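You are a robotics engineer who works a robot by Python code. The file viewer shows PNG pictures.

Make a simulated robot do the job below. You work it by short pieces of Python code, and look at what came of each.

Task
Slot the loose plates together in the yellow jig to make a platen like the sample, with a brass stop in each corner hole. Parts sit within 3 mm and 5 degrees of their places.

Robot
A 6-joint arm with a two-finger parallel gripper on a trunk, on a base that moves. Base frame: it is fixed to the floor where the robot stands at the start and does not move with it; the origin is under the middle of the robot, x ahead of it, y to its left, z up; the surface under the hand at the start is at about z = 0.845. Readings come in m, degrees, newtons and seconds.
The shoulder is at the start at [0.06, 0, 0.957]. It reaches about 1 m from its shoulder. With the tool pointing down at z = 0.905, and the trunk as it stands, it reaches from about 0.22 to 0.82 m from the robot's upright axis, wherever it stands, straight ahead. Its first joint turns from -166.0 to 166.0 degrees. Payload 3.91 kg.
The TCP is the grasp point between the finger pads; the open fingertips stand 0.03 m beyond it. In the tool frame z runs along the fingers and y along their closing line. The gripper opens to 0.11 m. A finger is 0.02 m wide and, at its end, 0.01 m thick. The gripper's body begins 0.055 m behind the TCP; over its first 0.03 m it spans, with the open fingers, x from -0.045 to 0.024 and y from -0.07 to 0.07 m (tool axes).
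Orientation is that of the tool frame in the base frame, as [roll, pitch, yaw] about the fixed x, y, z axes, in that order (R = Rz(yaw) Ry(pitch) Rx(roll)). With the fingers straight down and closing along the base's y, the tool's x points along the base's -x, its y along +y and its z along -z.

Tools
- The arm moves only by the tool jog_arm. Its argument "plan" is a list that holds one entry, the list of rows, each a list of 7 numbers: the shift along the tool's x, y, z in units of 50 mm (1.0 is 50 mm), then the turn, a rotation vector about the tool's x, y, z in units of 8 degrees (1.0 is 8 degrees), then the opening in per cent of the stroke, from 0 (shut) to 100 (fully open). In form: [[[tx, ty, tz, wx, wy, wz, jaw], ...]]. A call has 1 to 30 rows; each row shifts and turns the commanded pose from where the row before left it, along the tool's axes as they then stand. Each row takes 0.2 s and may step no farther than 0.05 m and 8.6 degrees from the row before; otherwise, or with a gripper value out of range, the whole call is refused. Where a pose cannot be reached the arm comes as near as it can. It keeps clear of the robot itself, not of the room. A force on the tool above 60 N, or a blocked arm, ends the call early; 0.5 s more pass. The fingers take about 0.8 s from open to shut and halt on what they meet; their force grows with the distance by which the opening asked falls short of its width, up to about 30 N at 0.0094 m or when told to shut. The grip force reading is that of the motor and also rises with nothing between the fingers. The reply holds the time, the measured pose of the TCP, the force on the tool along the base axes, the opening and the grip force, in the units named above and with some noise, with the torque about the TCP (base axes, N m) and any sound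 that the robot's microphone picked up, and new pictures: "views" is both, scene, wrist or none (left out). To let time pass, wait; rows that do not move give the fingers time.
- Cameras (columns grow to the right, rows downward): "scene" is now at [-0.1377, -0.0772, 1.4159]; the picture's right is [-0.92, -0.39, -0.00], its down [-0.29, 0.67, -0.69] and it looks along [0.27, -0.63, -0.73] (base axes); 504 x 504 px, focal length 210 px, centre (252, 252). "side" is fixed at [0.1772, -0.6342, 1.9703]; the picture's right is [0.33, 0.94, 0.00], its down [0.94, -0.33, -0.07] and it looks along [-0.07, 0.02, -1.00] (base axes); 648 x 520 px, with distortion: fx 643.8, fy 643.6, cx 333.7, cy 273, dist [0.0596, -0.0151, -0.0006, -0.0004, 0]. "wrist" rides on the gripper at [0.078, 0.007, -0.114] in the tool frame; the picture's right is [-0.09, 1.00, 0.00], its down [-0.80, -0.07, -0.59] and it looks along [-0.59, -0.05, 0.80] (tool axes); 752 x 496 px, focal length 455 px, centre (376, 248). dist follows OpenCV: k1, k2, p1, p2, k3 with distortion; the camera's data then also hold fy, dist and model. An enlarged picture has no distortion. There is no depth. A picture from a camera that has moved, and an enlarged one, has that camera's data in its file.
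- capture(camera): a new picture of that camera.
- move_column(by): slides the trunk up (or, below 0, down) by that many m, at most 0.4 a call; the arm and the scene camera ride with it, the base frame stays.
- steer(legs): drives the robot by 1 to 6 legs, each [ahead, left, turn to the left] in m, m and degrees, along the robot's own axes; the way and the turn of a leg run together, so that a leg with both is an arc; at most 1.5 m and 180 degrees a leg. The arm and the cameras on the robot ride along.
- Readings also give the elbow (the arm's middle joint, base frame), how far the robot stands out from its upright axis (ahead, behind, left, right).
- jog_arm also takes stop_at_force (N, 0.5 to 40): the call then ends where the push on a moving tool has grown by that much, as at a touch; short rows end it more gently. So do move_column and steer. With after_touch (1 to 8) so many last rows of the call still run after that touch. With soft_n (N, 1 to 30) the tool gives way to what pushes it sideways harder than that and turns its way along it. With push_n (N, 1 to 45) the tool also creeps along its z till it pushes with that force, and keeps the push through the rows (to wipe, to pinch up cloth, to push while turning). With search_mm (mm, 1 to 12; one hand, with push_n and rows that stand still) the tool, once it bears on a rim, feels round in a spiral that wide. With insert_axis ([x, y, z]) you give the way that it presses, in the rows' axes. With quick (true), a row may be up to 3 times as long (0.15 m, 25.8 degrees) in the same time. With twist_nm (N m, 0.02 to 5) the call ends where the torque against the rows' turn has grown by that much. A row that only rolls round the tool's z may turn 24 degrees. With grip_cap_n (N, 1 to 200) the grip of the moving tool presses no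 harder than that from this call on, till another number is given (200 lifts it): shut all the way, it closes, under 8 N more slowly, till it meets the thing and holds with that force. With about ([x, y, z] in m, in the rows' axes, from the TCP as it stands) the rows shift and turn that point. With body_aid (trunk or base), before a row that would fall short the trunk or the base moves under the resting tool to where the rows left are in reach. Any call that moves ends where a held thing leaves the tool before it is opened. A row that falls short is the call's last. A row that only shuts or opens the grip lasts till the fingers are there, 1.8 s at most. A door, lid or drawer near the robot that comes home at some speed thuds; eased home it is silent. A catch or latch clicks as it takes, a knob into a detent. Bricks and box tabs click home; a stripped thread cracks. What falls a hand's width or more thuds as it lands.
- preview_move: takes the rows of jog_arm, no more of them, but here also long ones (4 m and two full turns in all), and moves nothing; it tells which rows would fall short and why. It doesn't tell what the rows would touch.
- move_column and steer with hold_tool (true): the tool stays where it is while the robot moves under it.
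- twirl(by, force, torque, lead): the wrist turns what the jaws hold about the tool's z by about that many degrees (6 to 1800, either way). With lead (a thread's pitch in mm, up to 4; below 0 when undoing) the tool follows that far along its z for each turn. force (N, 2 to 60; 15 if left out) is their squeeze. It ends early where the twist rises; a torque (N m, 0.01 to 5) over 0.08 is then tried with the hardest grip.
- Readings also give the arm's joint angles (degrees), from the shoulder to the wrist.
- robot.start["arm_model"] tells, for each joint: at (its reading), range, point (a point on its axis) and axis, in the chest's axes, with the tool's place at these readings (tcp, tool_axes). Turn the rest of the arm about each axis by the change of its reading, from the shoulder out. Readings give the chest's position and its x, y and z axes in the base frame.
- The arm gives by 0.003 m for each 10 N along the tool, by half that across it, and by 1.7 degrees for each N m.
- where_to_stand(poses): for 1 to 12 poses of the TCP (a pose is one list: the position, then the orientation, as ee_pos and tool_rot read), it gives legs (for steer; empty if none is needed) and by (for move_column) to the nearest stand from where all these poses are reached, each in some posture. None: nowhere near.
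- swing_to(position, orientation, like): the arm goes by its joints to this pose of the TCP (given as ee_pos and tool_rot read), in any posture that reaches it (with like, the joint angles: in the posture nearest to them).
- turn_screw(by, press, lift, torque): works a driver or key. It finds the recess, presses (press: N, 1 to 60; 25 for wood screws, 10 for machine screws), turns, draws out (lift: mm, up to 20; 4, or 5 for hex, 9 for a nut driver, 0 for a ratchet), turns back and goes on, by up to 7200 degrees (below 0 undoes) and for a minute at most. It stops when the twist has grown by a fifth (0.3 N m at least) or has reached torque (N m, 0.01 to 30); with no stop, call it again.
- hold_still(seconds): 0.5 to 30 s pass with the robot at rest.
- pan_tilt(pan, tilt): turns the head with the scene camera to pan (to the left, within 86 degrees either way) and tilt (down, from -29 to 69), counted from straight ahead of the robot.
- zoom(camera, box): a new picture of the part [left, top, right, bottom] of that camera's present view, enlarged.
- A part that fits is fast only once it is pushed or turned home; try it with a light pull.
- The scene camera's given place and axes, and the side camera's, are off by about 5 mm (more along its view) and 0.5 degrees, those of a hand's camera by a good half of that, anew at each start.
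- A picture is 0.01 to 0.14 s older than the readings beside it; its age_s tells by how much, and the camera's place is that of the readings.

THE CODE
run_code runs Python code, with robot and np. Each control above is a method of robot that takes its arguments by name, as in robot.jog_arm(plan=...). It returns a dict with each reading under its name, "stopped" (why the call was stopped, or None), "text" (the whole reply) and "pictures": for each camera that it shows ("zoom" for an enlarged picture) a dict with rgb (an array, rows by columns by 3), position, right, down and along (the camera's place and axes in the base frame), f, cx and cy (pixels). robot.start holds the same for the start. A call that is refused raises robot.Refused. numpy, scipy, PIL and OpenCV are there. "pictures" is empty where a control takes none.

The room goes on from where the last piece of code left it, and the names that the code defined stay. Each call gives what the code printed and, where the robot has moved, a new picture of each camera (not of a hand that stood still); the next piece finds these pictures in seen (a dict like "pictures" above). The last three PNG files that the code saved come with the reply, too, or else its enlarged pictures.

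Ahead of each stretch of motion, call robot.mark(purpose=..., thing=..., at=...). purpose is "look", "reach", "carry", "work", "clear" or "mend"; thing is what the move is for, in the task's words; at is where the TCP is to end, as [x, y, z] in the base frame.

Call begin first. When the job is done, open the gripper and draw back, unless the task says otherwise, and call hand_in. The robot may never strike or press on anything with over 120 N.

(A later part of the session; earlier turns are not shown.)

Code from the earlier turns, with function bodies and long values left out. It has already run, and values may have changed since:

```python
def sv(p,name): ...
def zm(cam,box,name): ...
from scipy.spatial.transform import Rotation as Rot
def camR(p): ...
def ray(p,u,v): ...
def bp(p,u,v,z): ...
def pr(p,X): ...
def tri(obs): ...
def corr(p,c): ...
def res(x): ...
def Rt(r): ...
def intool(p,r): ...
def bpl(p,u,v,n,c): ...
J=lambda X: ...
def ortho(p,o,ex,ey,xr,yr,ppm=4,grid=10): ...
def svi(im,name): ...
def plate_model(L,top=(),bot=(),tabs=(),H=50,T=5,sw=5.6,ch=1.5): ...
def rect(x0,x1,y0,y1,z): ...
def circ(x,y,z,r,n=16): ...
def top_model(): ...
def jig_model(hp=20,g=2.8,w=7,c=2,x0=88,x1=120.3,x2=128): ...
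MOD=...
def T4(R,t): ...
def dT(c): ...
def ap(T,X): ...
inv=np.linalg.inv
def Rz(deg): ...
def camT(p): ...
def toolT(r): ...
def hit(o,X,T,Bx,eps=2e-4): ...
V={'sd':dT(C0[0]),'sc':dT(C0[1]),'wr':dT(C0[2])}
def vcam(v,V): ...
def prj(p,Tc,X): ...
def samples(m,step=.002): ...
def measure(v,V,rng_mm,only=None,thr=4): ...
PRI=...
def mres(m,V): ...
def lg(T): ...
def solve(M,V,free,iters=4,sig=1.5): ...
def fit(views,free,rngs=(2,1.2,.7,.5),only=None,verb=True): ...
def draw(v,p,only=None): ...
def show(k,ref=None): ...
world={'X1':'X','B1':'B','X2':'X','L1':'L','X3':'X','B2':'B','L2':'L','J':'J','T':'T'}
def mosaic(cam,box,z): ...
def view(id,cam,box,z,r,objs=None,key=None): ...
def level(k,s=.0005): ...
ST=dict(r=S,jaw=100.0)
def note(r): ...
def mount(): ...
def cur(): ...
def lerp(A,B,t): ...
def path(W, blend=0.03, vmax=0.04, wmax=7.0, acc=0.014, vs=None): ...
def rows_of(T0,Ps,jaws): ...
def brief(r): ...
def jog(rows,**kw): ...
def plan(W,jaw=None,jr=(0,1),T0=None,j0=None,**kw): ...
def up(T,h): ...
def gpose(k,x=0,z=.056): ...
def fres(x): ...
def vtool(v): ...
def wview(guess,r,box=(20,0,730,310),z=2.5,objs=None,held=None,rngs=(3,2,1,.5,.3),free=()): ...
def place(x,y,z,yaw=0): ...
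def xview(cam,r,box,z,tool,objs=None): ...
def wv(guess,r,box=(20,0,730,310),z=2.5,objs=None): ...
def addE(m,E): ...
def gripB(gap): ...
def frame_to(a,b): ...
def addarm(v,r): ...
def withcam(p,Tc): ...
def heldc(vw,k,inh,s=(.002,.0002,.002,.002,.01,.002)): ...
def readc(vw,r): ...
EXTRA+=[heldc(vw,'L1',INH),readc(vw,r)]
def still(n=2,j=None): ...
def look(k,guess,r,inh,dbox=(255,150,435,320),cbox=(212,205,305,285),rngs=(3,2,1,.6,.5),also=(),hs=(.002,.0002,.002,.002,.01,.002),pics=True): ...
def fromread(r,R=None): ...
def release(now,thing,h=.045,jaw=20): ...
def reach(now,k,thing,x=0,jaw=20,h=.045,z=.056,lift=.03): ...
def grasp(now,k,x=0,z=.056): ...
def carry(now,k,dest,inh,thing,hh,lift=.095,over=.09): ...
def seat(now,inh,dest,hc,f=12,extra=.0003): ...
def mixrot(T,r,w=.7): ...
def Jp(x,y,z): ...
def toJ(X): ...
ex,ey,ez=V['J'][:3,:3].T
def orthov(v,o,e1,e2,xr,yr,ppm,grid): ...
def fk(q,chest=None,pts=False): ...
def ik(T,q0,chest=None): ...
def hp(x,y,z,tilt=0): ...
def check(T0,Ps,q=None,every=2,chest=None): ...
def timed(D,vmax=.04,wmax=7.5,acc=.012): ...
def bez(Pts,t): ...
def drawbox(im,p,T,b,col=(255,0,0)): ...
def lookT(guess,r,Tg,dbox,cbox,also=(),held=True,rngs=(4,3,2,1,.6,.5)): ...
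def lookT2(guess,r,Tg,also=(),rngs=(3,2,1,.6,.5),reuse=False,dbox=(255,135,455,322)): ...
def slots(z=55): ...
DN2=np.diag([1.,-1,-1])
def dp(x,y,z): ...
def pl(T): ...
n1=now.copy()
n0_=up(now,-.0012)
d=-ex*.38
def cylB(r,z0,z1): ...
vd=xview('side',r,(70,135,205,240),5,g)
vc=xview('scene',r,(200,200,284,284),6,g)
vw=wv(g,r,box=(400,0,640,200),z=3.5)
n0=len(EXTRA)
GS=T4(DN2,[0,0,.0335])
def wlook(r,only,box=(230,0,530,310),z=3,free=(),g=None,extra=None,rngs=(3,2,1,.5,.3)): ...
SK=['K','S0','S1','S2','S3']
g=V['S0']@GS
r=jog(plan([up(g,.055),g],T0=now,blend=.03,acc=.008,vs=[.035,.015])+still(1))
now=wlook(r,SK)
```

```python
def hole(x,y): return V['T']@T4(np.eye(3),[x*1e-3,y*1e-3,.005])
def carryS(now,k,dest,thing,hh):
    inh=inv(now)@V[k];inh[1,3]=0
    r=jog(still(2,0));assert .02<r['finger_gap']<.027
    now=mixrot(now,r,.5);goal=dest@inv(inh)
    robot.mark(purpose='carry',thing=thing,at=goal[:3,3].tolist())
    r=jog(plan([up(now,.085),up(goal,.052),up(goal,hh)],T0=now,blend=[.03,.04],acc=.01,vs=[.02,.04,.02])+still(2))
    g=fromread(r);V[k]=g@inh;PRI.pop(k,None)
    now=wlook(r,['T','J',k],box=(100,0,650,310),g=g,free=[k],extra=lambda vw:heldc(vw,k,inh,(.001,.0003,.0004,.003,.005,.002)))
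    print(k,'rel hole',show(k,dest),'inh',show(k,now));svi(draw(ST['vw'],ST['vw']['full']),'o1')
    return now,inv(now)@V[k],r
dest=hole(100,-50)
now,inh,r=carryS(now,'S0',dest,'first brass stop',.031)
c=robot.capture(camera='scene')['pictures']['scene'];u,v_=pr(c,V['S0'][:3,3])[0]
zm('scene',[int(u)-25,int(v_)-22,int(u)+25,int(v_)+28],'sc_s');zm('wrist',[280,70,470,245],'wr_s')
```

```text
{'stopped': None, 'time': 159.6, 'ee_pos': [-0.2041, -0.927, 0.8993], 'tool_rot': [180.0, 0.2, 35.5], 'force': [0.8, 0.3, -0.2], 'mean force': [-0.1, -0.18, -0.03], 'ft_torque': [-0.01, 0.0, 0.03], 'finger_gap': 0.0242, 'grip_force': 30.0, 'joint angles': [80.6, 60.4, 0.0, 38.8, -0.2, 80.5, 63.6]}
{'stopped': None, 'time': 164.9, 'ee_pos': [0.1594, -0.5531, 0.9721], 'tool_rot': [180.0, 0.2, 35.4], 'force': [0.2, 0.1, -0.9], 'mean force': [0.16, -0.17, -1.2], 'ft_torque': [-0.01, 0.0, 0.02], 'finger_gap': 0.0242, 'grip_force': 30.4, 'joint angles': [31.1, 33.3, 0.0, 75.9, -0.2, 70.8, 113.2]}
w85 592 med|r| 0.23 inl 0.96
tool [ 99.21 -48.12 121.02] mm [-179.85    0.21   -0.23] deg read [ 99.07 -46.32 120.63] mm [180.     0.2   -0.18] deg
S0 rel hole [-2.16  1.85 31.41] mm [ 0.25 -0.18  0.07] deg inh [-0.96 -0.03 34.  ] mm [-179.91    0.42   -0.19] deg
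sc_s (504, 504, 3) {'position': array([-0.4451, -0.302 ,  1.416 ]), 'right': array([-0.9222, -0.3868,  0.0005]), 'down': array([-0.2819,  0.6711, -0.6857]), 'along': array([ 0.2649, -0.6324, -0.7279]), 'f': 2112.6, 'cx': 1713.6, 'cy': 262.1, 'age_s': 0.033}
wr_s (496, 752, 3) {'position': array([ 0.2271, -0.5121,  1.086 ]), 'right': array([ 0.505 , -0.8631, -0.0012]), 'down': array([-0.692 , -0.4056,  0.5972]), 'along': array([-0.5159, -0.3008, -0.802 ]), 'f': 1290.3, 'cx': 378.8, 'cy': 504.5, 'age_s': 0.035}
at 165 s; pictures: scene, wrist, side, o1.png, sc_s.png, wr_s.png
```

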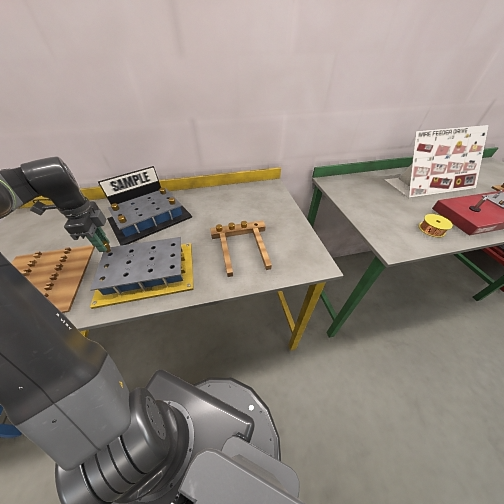

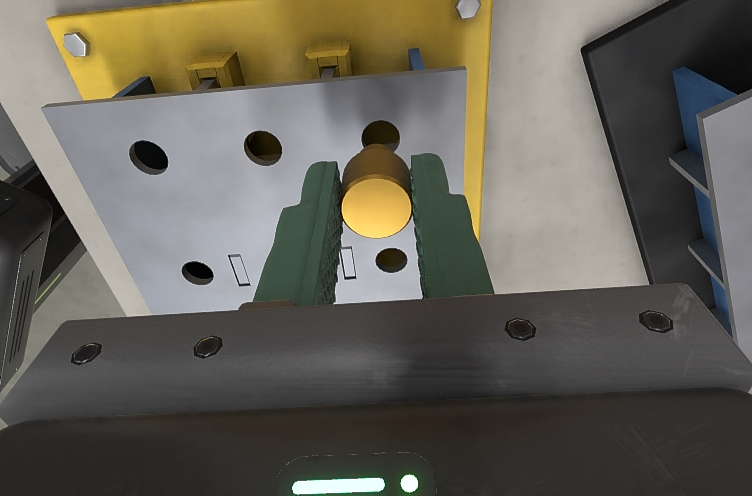

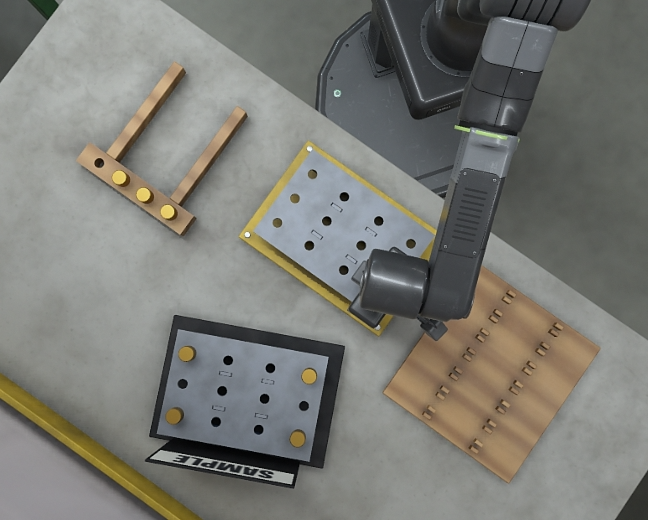

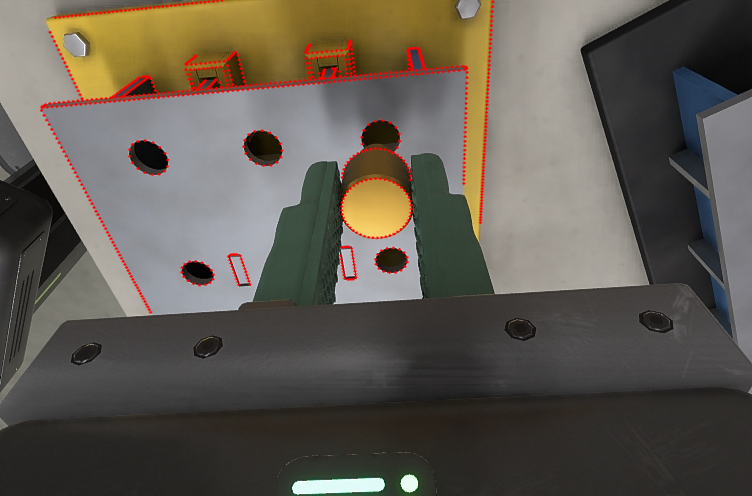

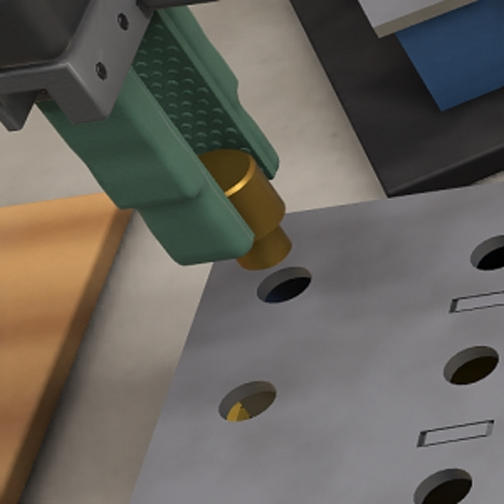

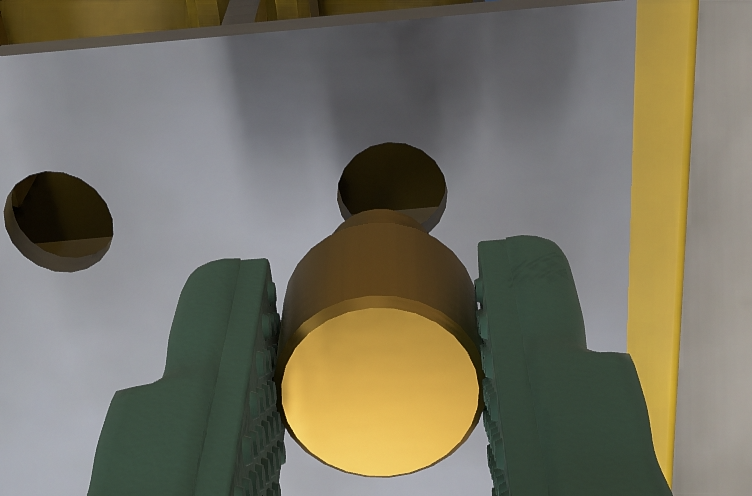

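```python
def seatS(now,inh,k,dest):
    goal=dest@inv(inh)
    r=jog(plan([up(goal,.023),up(goal,-.0003)],T0=now,blend=.002,vmax=.004,acc=.004)+still(3),stop_at_force=8)
    g=fromread(r);g[:3,3]-=ey*.001;V[k]=g@inh
    now=wlook(r,['T','J',k],box=(60,0,650,310),g=g,free=[k],extra=lambda vw:heldc(vw,k,inh,(.001,.0003,.0004,.003,.005,.002)))
    print(k,'rel hole',show(k,dest),'inh',show(k,now));svi(draw(ST['vw'],ST['vw']['full']),'o1')
    return now,inv(now)@V[k],r
now,inh,r=seatS(now,inh,'S0',dest)
```

```text
{'stopped': None, 'time': 167.5, 'ee_pos': [0.1623, -0.5536, 0.9413], 'tool_rot': [179.6, 0.3, 35.3], 'force': [-0.4, 0.3, -1.0], 'mean force': [0.19, 0.2, -1.27], 'ft_torque': [-0.02, -0.02, 0.0], 'finger_gap': 0.0242, 'grip_force': 29.9, 'joint angles': [30.8, 35.4, 0.0, 78.0, -0.5, 66.3, 113.6]}
w86 530 med|r| 0.21 inl 0.92
tool [101.62 -50.02  91.15] mm [179.73   0.39  -0.24] deg read [101.41 -48.64  89.39] mm [179.6    0.3   -0.28] deg
S0 rel hole [ 0.04 -0.27  1.39] mm [-0.2   0.    0.06] deg inh [-1.04 -0.04 34.15] mm [-179.94    0.42   -0.19] deg
at 168 s; pictures: scene, wrist, side, o1.png
```

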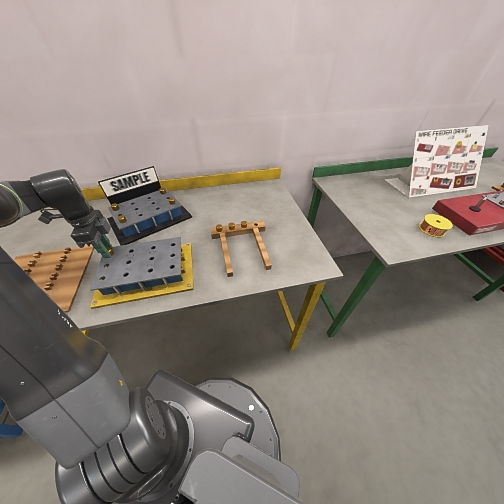

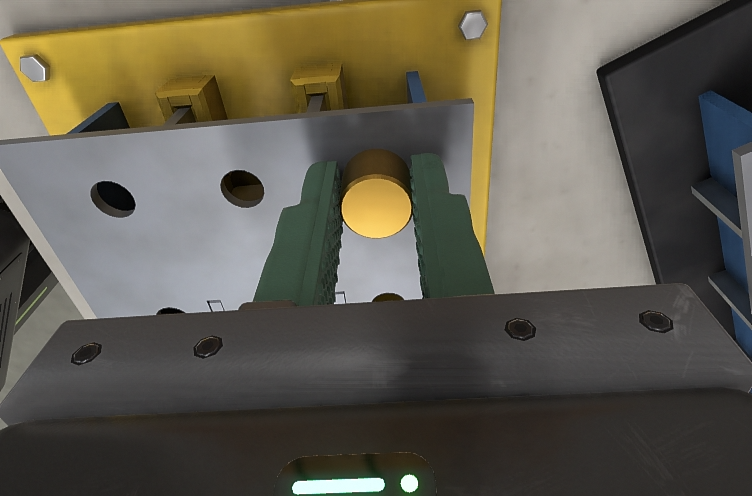

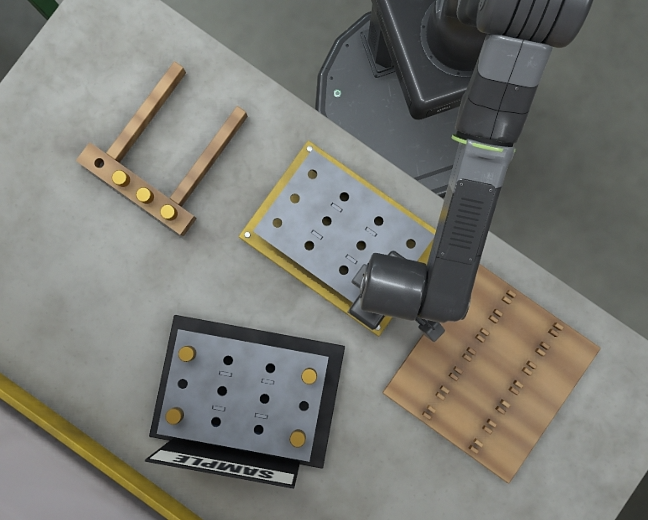

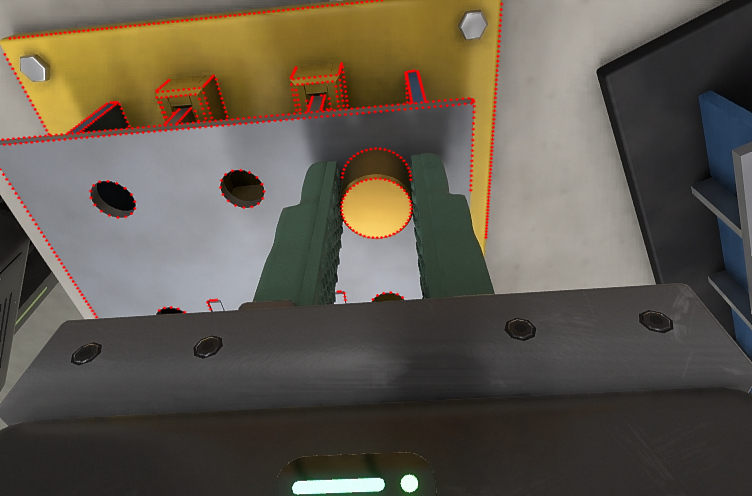

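```python
def releaseS(now,k,dest,thing):
    dz=(inv(dest)@V[k])[2,3];n1=up(now,-dz-.0003) if dz>.0005 else now;n2=up(n1,.032)
    if dz>.0005: r=jog(rows_of(now,[n1],[0])+still(1),stop_at_force=10)
    robot.mark(purpose='clear',thing=thing,at=n2[:3,3].tolist())
    r=jog(still(1,40)+plan([n2],T0=n1,j0=40,vmax=.03));V[k]=dest.copy();return mixrot(n2,r),r
def reachS(now,k,thing):
    g=V[k]@GS;robot.mark(purpose='reach',thing=thing,at=g[:3,3].tolist())
    a=up(lerp(now,up(g,.08),.1),.005)
    r=jog(plan([a,up(g,.08),up(g,.03)],T0=now,blend=[.03,.045],acc=.012))
    now=wlook(r,[s for s in SK if s=='K' or s>=k]);print('rel',show(now,k));svi(draw(ST['vw'],ST['vw']['full']),'o1');return now,r
now,r=releaseS(now,'S0',dest,'first brass stop')
now,r=reachS(now,'S1','second brass stop')
```

```text
{'stopped': None, 'time': 168.1, 'ee_pos': [0.1639, -0.5525, 0.9409], 'tool_rot': [179.6, 0.3, 35.4], 'force': [0.6, 0.7, 1.8], 'ft_torque': [0.1, 0.01, 0.01], 'finger_gap': 0.0242, 'grip_force': 30.1, 'joint angles': [30.9, 35.5, 0.0, 78.0, -0.5, 66.1, 113.5]}
{'stopped': None, 'time': 169.7, 'ee_pos': [0.1632, -0.5542, 0.9709], 'tool_rot': [179.6, 0.2, 35.5], 'force': [0.4, 0.5, -0.4], 'ft_torque': [0.01, 0.01, 0.01], 'finger_gap': 0.0441, 'grip_force': 0.0, 'joint angles': [31.1, 33.5, 0.0, 75.7, -0.4, 70.5, 113.3]}
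{'stopped': None, 'time': 174.0, 'ee_pos': [-0.164, -0.8982, 0.9275], 'tool_rot': [179.9, 0.1, 35.5], 'force': [0.0, 1.1, 0.0], 'ft_torque': [0.01, 0.01, -0.02], 'finger_gap': 0.0441, 'grip_force': 0.1, 'joint angles': [77.0, 55.1, 0.0, 44.5, 0.0, 80.2, 67.2]}
w87 257 med|r| 0.35 inl 0.79
tool [-365.15 -138.79   75.  ] mm [179.91   0.15  -0.18] deg read [-365.31 -138.26   75.42] mm [179.9    0.1   -0.08] deg
rel [-0.36  1.07 61.97] mm [179.9    0.15  -0.18] deg
at 174 s; pictures: scene, wrist, side, o1.png
```

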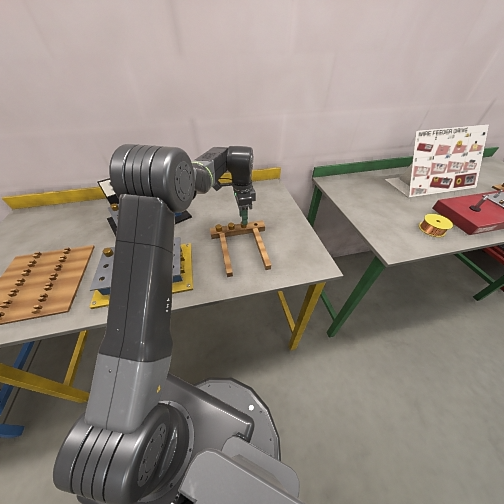

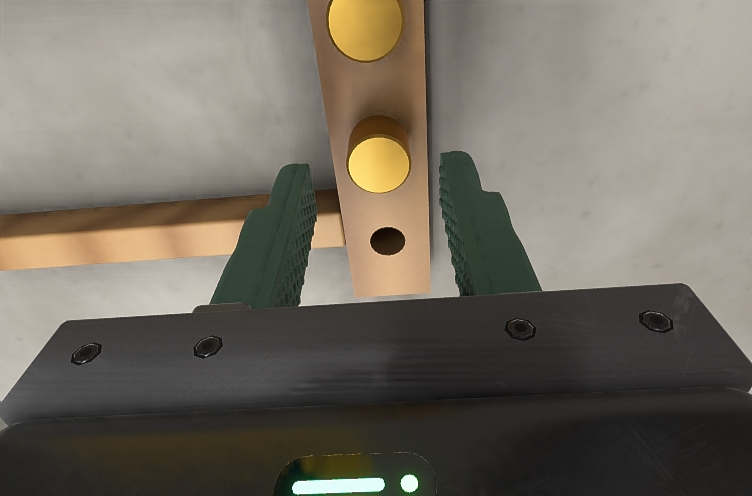

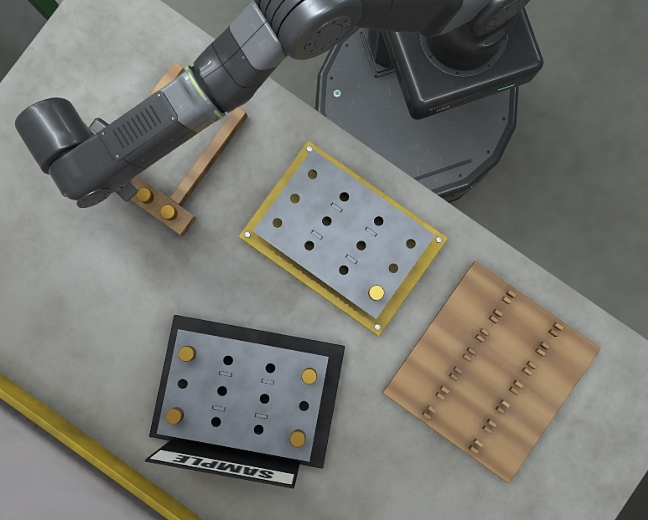

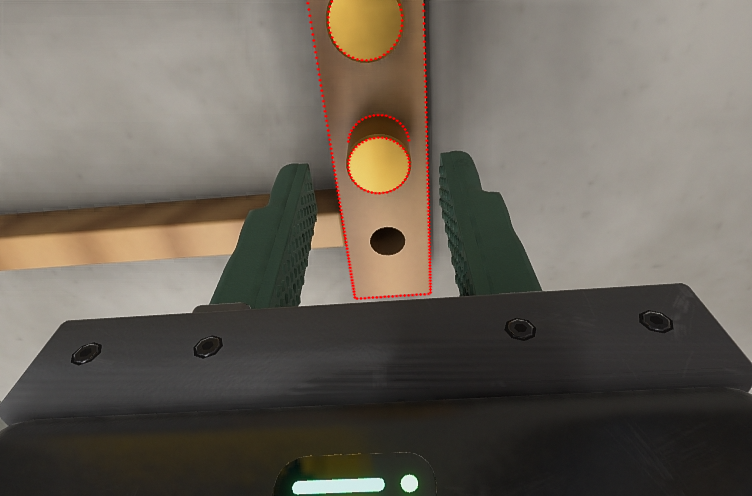

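```python
MOD['K']=dict(E=np.array(rect(-110,110,-19.8,19.8,0)[::2])*1e-3,B=np.array([(-108,108,-19.8,19.8,-23,-.2)])*1e-3)
def takeS(now,k,dest,thing):
    g=V[k]@GS
    r=jog(plan([g],T0=now,vmax=.015,acc=.008)+still(1))
    now=wlook(r,[s for s in SK if s=='K' or s>=k]);print('rel',show(now,k));assert np.abs((inv(V[k])@now)[:2,3]).max()<.003
    return carryS(now,k,dest,thing,.029)
dest=hole(100,50)
now,inh,r=takeS(now,'S1',dest,'second brass stop')
```

```text
{'stopped': None, 'time': 175.0, 'ee_pos': [-0.1626, -0.8968, 0.9], 'tool_rot': [179.9, 0.1, 35.5], 'force': [-0.2, 0.4, -0.3], 'ft_torque': [0.01, 0.0, 0.0], 'finger_gap': 0.0441, 'grip_force': 0.0, 'joint angles': [76.9, 56.5, 0.0, 46.4, 0.0, 76.8, 67.3]}
w88 228 med|r| 0.30 inl 0.83
tool [-364.86 -139.31   47.1 ] mm [179.87   0.08  -0.19] deg read [-363.95 -138.01   48.56] mm [179.9    0.1   -0.08] deg
rel [-0.08  0.56 34.07] mm [179.86   0.08  -0.19] deg
{'stopped': None, 'time': 176.2, 'ee_pos': [-0.1638, -0.8988, 0.8989], 'tool_rot': [180.0, 0.0, 35.5], 'force': [0.1, 0.0, -0.6], 'mean force': [-0.39, -0.01, -0.19], 'ft_torque': [-0.03, 0.01, 0.0], 'finger_gap': 0.0238, 'grip_force': 30.3, 'joint angles': [76.9, 56.8, 0.0, 46.0, 0.0, 77.1, 67.2]}
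{'stopped': None, 'time': 181.3, 'ee_pos': [0.104, -0.473, 0.9721], 'tool_rot': [180.0, 0.1, 35.5], 'force': [-0.5, -0.2, -1.2], 'mean force': [-0.02, -0.25, -1.12], 'ft_torque': [0.01, 0.0, -0.03], 'finger_gap': 0.0238, 'grip_force': 30.2, 'joint angles': [26.1, 22.3, 0.0, 92.5, 0.0, 65.1, 118.1]}
w89 484 med|r| 0.21 inl 0.91
tool [ 99.19  50.65 120.85] mm [-179.89   -0.02   -0.19] deg read [100.2   51.74 120.27] mm [180.     0.1   -0.08] deg
S1 rel hole [-1.13  0.6  30.8 ] mm [ 0.18 -0.09  0.1 ] deg inh [ 0.14 -0.03 34.45] mm [-179.94    0.1    -0.19] deg
at 181 s; pictures: scene, wrist, side, o1.png
```

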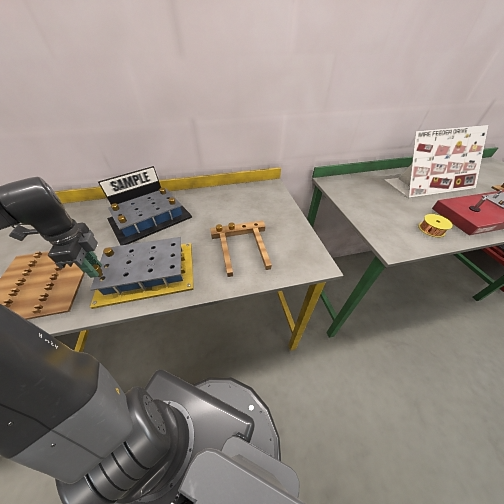

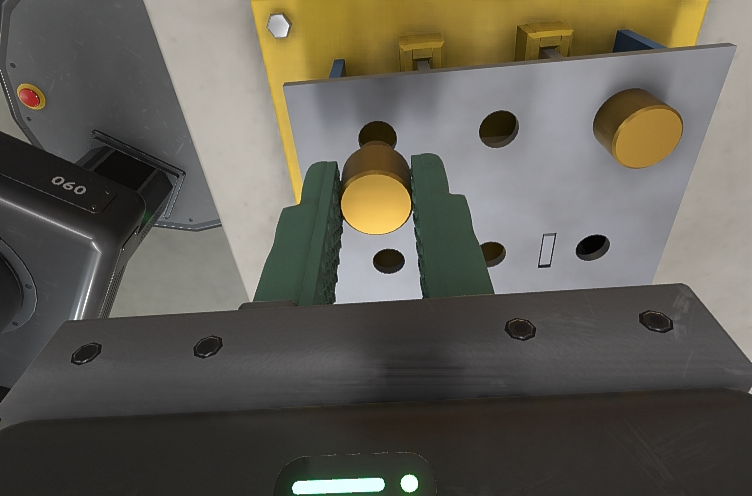

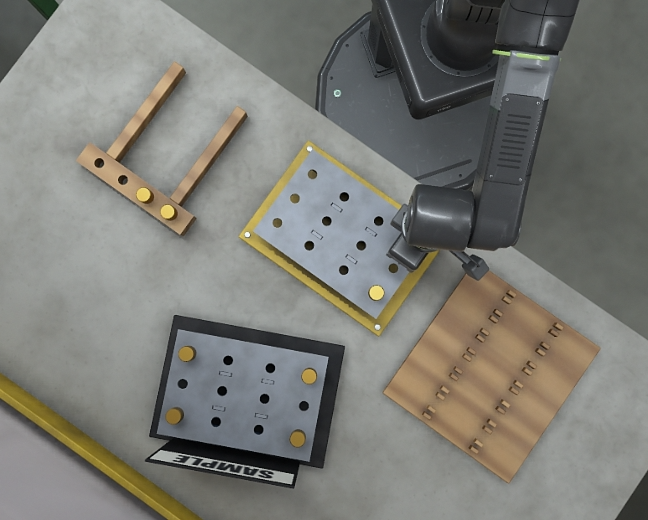

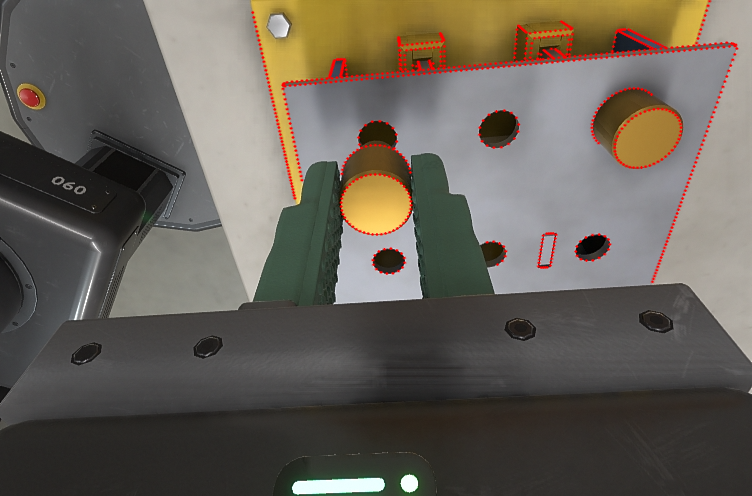

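```python
now,inh,r=seatS(now,inh,'S1',up(dest,-.0006));print(show('S1',dest))
```

```text
{'stopped': None, 'time': 183.9, 'ee_pos': [0.1036, -0.4739, 0.9412], 'tool_rot': [180.0, 0.1, 35.5], 'force': [0.2, 0.3, -0.5], 'mean force': [0.59, 0.05, -0.8], 'ft_torque': [0.0, -0.01, -0.01], 'finger_gap': 0.0238, 'grip_force': 29.6, 'joint angles': [25.9, 24.9, 0.0, 94.7, 0.0, 60.3, 118.2]}
w90 440 med|r| 0.20 inl 0.85
tool [100.41  50.24  90.27] mm [-179.94    0.04   -0.16] deg read [100.38  50.78  89.48] mm [180.     0.1   -0.08] deg
S1 rel hole [-0.02  0.16  0.7 ] mm [ 0.08 -0.07  0.13] deg inh [ 0.09 -0.03 34.58] mm [-179.99    0.14   -0.19] deg
[-0.02  0.16  0.1 ] mm [ 0.08 -0.07  0.13] deg
at 184 s; pictures: scene, wrist, side, o1.png
```

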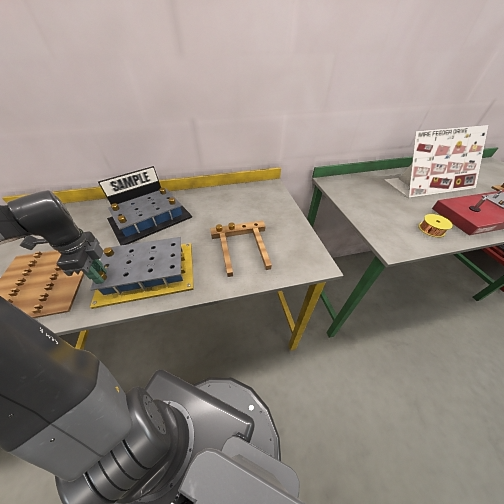

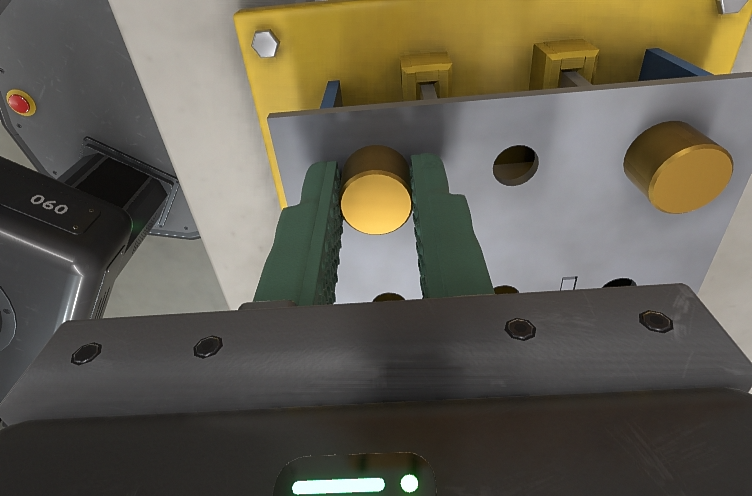

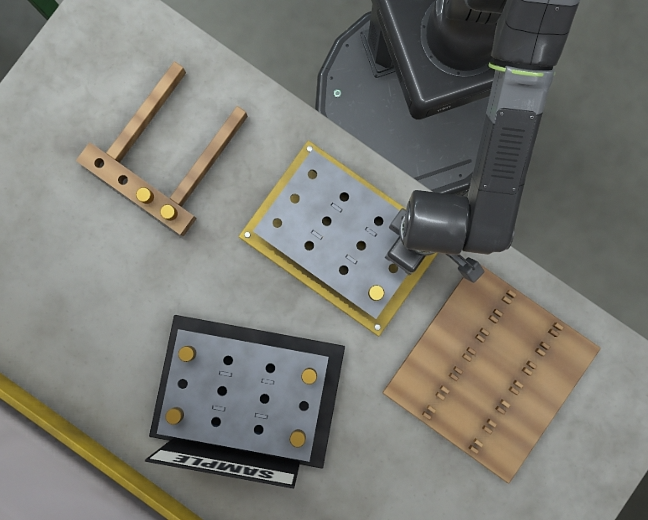

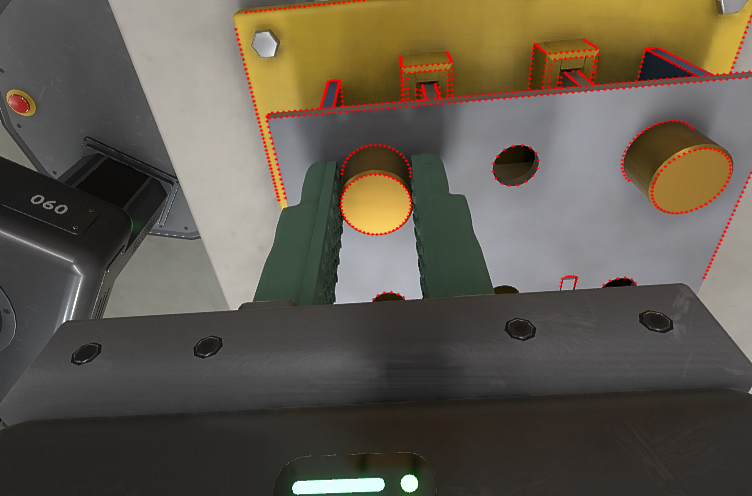

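```python
now,r=releaseS(now,'S1',dest,'second brass stop')
now,r=reachS(now,'S2','third brass stop')
assert np.abs((inv(V['S2'])@now)[:2,3]).max()<.006
dest=hole(-100,50)
now,inh,r=takeS(now,'S2',dest,'third brass stop')
```

```text
{'stopped': None, 'time': 185.5, 'ee_pos': [0.1037, -0.4725, 0.9739], 'tool_rot': [180.0, 0.1, 35.5], 'force': [-0.3, -0.4, -0.1], 'ft_torque': [-0.04, 0.02, -0.01], 'finger_gap': 0.0437, 'grip_force': 0.1, 'joint angles': [25.9, 22.3, 0.0, 92.0, 0.0, 65.6, 118.2]}
{'stopped': None, 'time': 189.6, 'ee_pos': [-0.1248, -0.8706, 0.9289], 'tool_rot': [180.0, 0.0, 35.5], 'force': [0.1, 0.5, 0.2], 'ft_torque': [0.0, 0.03, -0.02], 'finger_gap': 0.0437, 'grip_force': 0.1, 'joint angles': [73.0, 52.1, 0.0, 50.1, 0.0, 77.7, 71.1]}
w91 241 med|r| 0.19 inl 0.87
tool [-316.89 -139.16   75.32] mm [-179.96   -0.04   -0.19] deg read [-316.65 -139.22   77.18] mm [180.    -0.    -0.08] deg
rel [-2.09  0.74 62.19] mm [-179.96   -0.05   -0.19] deg
{'stopped': None, 'time': 190.7, 'ee_pos': [-0.1205, -0.8692, 0.8996], 'tool_rot': [179.5, 0.0, 36.0], 'force': [-0.5, 0.1, -0.6], 'ft_torque': [-0.06, -0.04, -0.03], 'finger_gap': 0.0437, 'grip_force': 0.0, 'joint angles': [72.7, 53.5, 0.0, 52.3, 0.1, 73.7, 70.9]}
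w92 231 med|r| 0.48 inl 0.73
tool [-313.18 -140.81   48.14] mm [179.48   0.05   0.32] deg read [-313.42 -140.82   48.01] mm [179.5   -0.     0.42] deg
rel [ 1.62 -0.91 35.01] mm [179.48   0.05   0.32] deg
{'stopped': None, 'time': 191.7, 'ee_pos': [-0.121, -0.8692, 0.8999], 'tool_rot': [179.7, 0.0, 36.0], 'force': [-0.5, -0.3, -0.1], 'mean force': [-0.11, -0.08, 0.39], 'ft_torque': [0.0, 0.0, 0.0], 'finger_gap': 0.0239, 'grip_force': 30.1, 'joint angles': [72.8, 53.5, 0.0, 52.2, 0.1, 73.9, 70.9]}
{'stopped': None, 'time': 195.0, 'ee_pos': [-0.0567, -0.5875, 0.9705], 'tool_rot': [179.7, 0.1, 35.4], 'force': [0.3, -0.2, -2.3], 'mean force': [0.04, -0.06, -1.26], 'ft_torque': [0.02, 0.03, -0.01], 'finger_gap': 0.0239, 'grip_force': 29.8, 'joint angles': [52.4, 19.8, 0.0, 96.0, -0.2, 63.8, 91.9]}
w93 233 med|r| 0.13 inl 0.98
tool [-97.23  50.91 120.19] mm [179.76   0.09  -0.19] deg read [-97.62  51.32 119.11] mm [179.7    0.1   -0.18] deg
S2 rel hole [ 0.79  0.36 29.26] mm [ 0.23  0.01 -0.4 ] deg inh [-1.44 -0.12 35.44] mm [-179.53    0.11    0.32] deg
at 195 s; pictures: scene, wrist, side, o1.png
```

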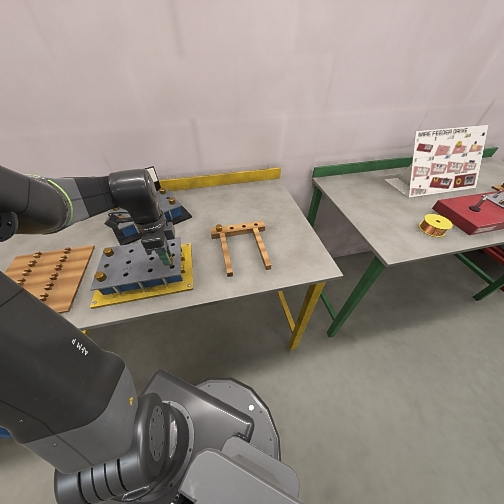

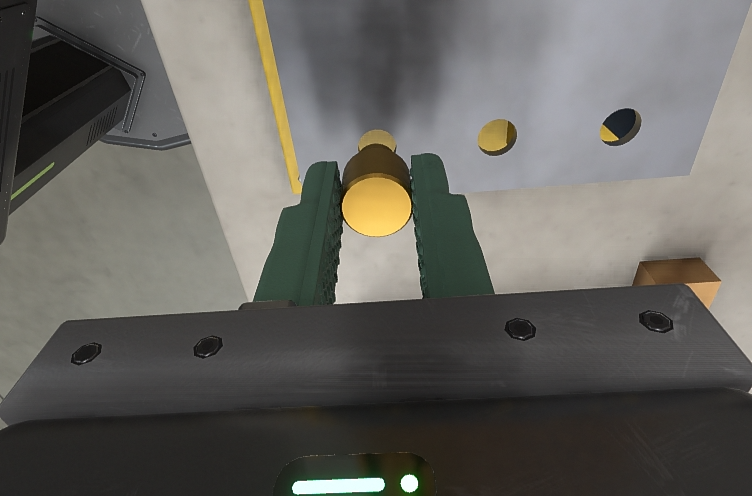

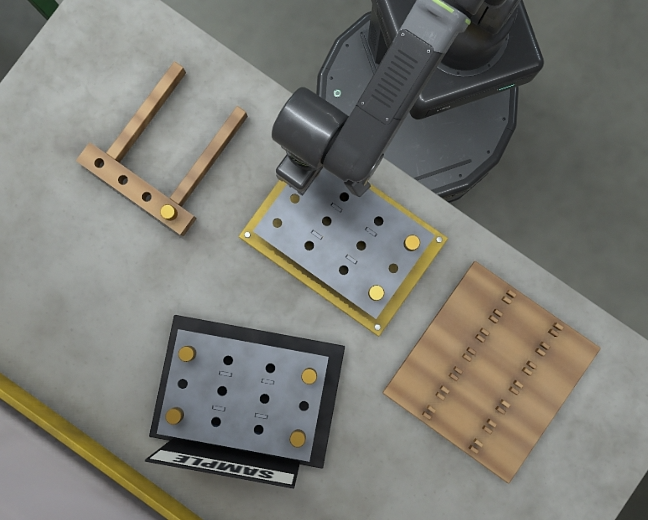

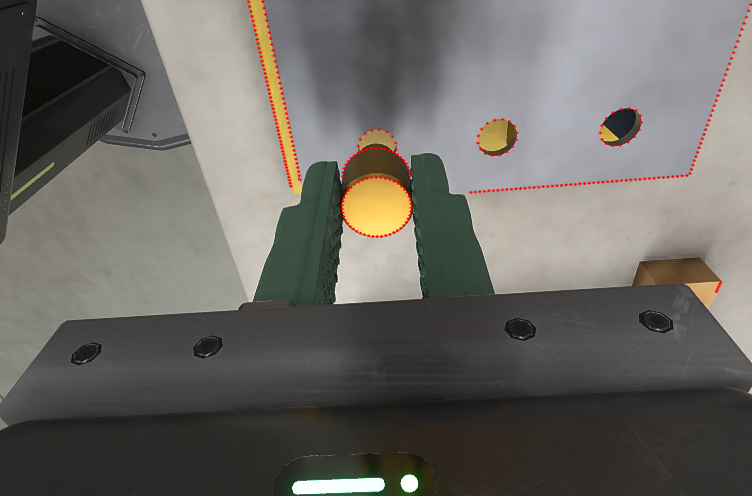

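```python
inh[:3,:3]=Rot.from_euler('xyz',[-179.85,.11,-.1],degrees=True).as_matrix()
now,inh,r=seatS(now,inh,'S2',up(dest,-.0005));print(show('S2',dest))
```

```text
{'stopped': None, 'time': 197.4, 'ee_pos': [-0.0573, -0.588, 0.9429], 'tool_rot': [179.6, 0.2, 35.5], 'force': [1.5, 0.2, 3.2], 'mean force': [0.8, 0.35, 2.92], 'ft_torque': [0.03, -0.03, -0.01], 'finger_gap': 0.0239, 'grip_force': 30.7, 'joint angles': [52.6, 22.3, 0.0, 98.3, -0.1, 58.9, 91.7]}
w94 228 med|r| 0.10 inl 0.95
tool [-97.39  50.52  91.09] mm [179.62   0.19  -0.15] deg read [-97.98  51.55  91.16] mm [179.6    0.2   -0.08] deg
S2 rel hole [ 0.49 -0.18  0.53] mm [-0.18  0.05  0.05] deg inh [-1.51 -0.05 35.57] mm [-179.81    0.18   -0.1 ] deg
[ 0.49 -0.18  0.03] mm [-0.18  0.05  0.05] deg
at 197 s; pictures: scene, wrist, side, o1.png
```

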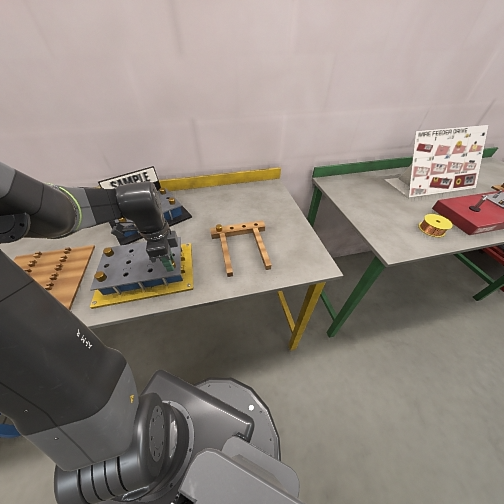

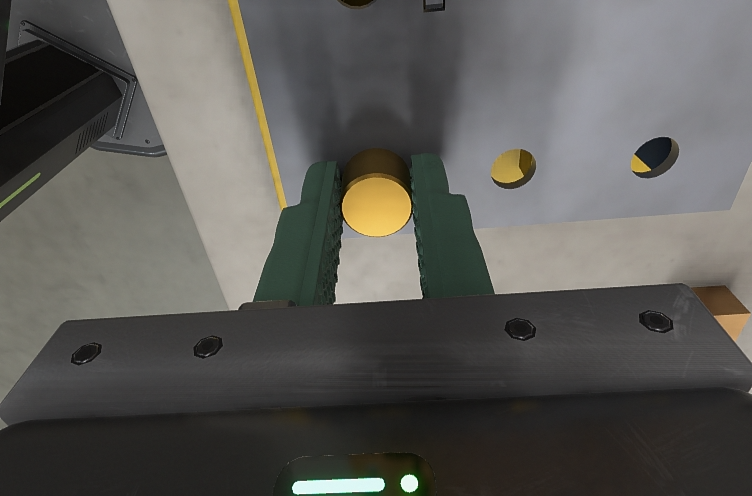

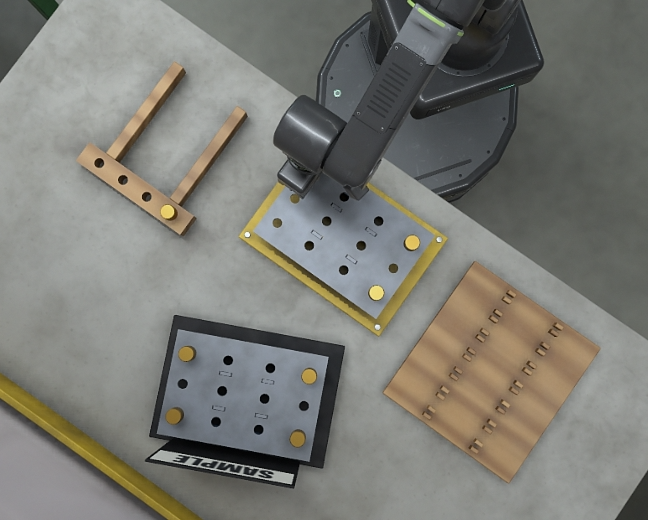

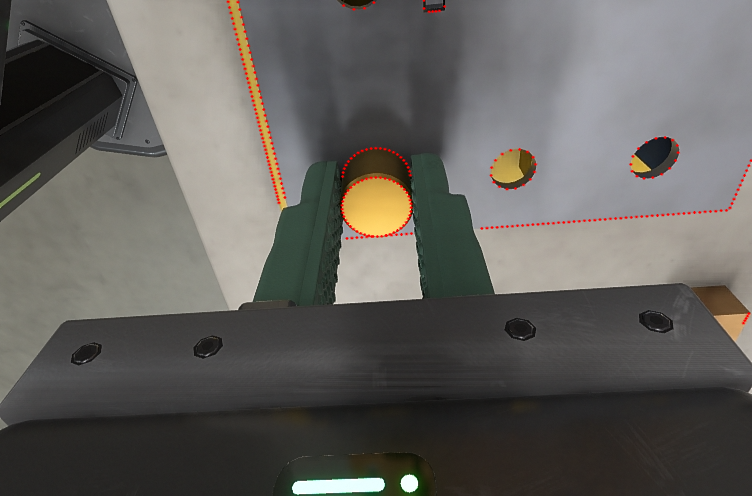

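```python
now,r=releaseS(now,'S2',dest,'third brass stop')
now,r=reachS(now,'S3','fourth brass stop')
assert np.abs((inv(V['S3'])@now)[:2,3]).max()<.006
dest=hole(-100,-50)
now,inh,r=takeS(now,'S3',dest,'fourth brass stop')
```

```text
{'stopped': None, 'time': 200.2, 'ee_pos': [-0.0571, -0.5894, 0.9734], 'tool_rot': [179.7, 0.1, 35.3], 'force': [0.1, -0.2, 0.0], 'ft_torque': [0.02, 0.01, -0.01], 'finger_gap': 0.0443, 'grip_force': 0.1, 'joint angles': [52.6, 19.9, 0.0, 95.7, -0.2, 64.1, 91.7]}
{'stopped': None, 'time': 202.9, 'ee_pos': [-0.0815, -0.8415, 0.9244], 'tool_rot': [180.0, 0.0, 35.9], 'force': [-0.2, 0.5, -0.5], 'ft_torque': [0.01, -0.01, 0.02], 'finger_gap': 0.0443, 'grip_force': 0.1, 'joint angles': [68.5, 49.8, 0.0, 55.1, 0.0, 74.9, 75.2]}
w95 190 med|r| 0.14 inl 0.90
tool [-264.56 -141.49   71.97] mm [179.98  -0.05   0.28] deg read [-264.16 -140.69   73.24] mm [180.    -0.     0.32] deg
rel [ 0.25 -1.58 58.8 ] mm [179.97  -0.05   0.28] deg
{'stopped': None, 'time': 204.0, 'ee_pos': [-0.0822, -0.8391, 0.8997], 'tool_rot': [-180.0, -0.1, 35.5], 'force': [0.2, -0.5, -0.1], 'ft_torque': [0.01, -0.04, 0.02], 'finger_gap': 0.0443, 'grip_force': 0.1, 'joint angles': [68.6, 51.2, 0.0, 56.8, 0.1, 71.8, 75.7]}
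w96 166 med|r| 0.21 inl 0.86
tool [-264.9  -140.24   47.25] mm [179.98  -0.11  -0.24] deg read [-264.16 -139.37   48.05] mm [180.    -0.1   -0.08] deg
rel [-0.09 -0.33 34.07] mm [179.98  -0.11  -0.24] deg
{'stopped': None, 'time': 205.2, 'ee_pos': [-0.0817, -0.8393, 0.9002], 'tool_rot': [-179.9, -0.1, 35.5], 'force': [-0.5, 1.5, 2.2], 'mean force': [-0.18, 0.63, 0.7], 'ft_torque': [-0.01, 0.02, 0.01], 'finger_gap': 0.0239, 'grip_force': 29.8, 'joint angles': [68.5, 51.3, 0.0, 56.5, 0.1, 72.2, 75.7]}
{'stopped': None, 'time': 208.1, 'ee_pos': [0.0006, -0.6715, 0.9716], 'tool_rot': [-179.9, -0.1, 35.5], 'force': [-0.6, -0.3, -1.1], 'mean force': [-0.57, -0.34, -1.13], 'ft_torque': [0.01, 0.0, 0.01], 'finger_gap': 0.0239, 'grip_force': 30.0, 'joint angles': [53.2, 31.7, 0.0, 78.5, 0.1, 69.8, 91.0]}
w97 224 med|r| 0.27 inl 0.88
tool [-99.95 -50.26 120.79] mm [-179.97   -0.1    -0.21] deg read [-99.79 -49.97 119.63] mm [-179.9    -0.1    -0.08] deg
S3 rel hole [-0.94 -0.79 30.69] mm [0.06 0.09 0.14] deg inh [-0.76  0.03 34.59] mm [-179.98   -0.17   -0.24] deg
at 208 s; pictures: scene, wrist, side, o1.png
```

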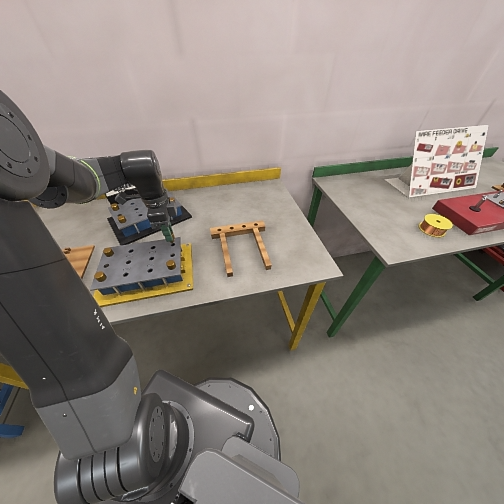

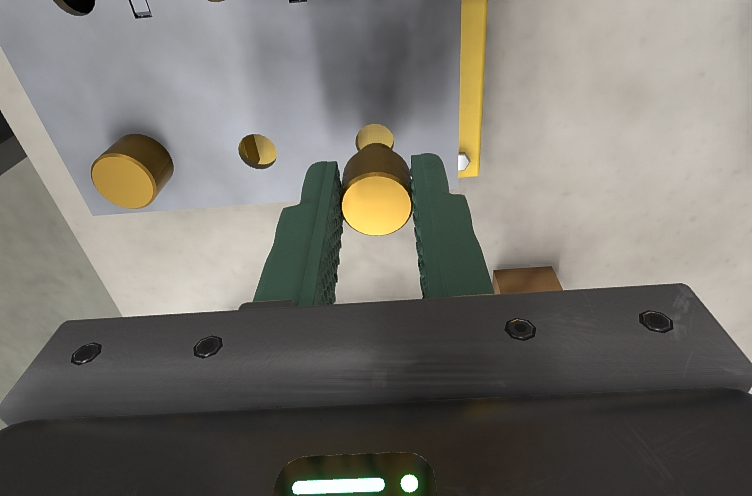

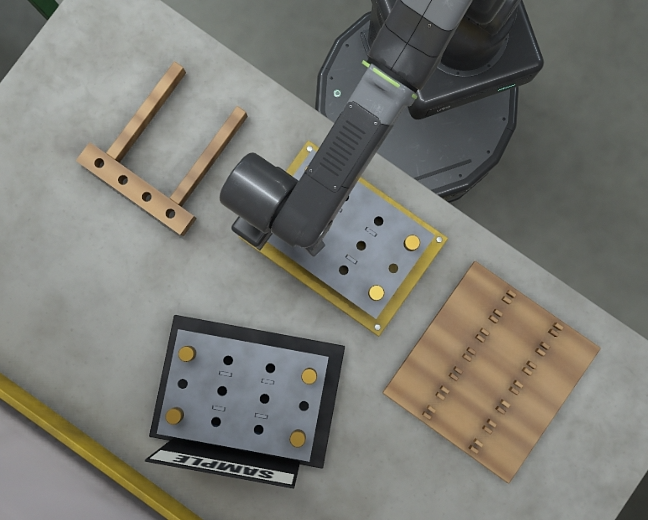

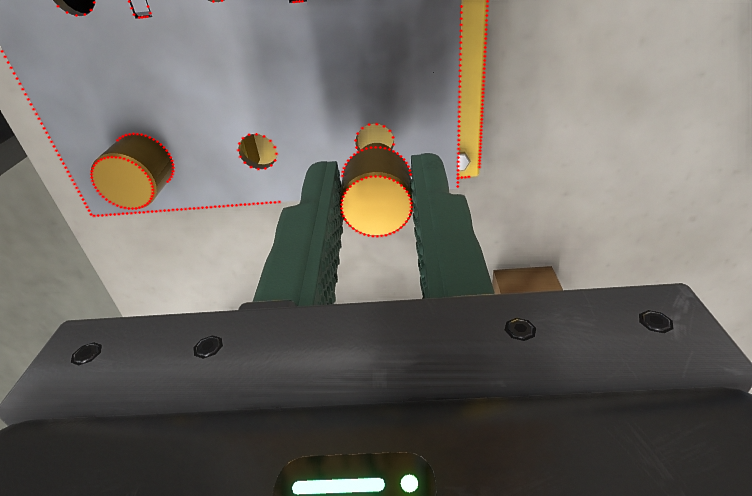

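```python
now,inh,r=seatS(now,inh,'S3',up(dest,-.0005));print(show('S3',dest))
```

```text
{'stopped': None, 'time': 210.7, 'ee_pos': [-0.0004, -0.6697, 0.9423], 'tool_rot': [-180.0, -0.1, 35.5], 'force': [0.3, 0.9, 5.0], 'mean force': [-0.09, 0.24, 5.22], 'ft_torque': [0.0, -0.03, 0.0], 'finger_gap': 0.0239, 'grip_force': 30.0, 'joint angles': [53.0, 33.5, 0.0, 81.1, 0.1, 65.4, 91.2]}
w98 251 med|r| 0.35 inl 0.93
tool [-98.16 -49.31  91.31] mm [-179.74   -0.01   -0.32] deg read [-98.65 -48.57  90.33] mm [180.    -0.1   -0.08] deg
S3 rel hole [0.41 0.35 0.84] mm [0.29 0.07 0.03] deg inh [-1.13 -0.   35.45] mm [-179.98   -0.06   -0.24] deg
[0.41 0.35 0.34] mm [0.29 0.07 0.03] deg
at 211 s; pictures: scene, wrist, side, o1.png
```

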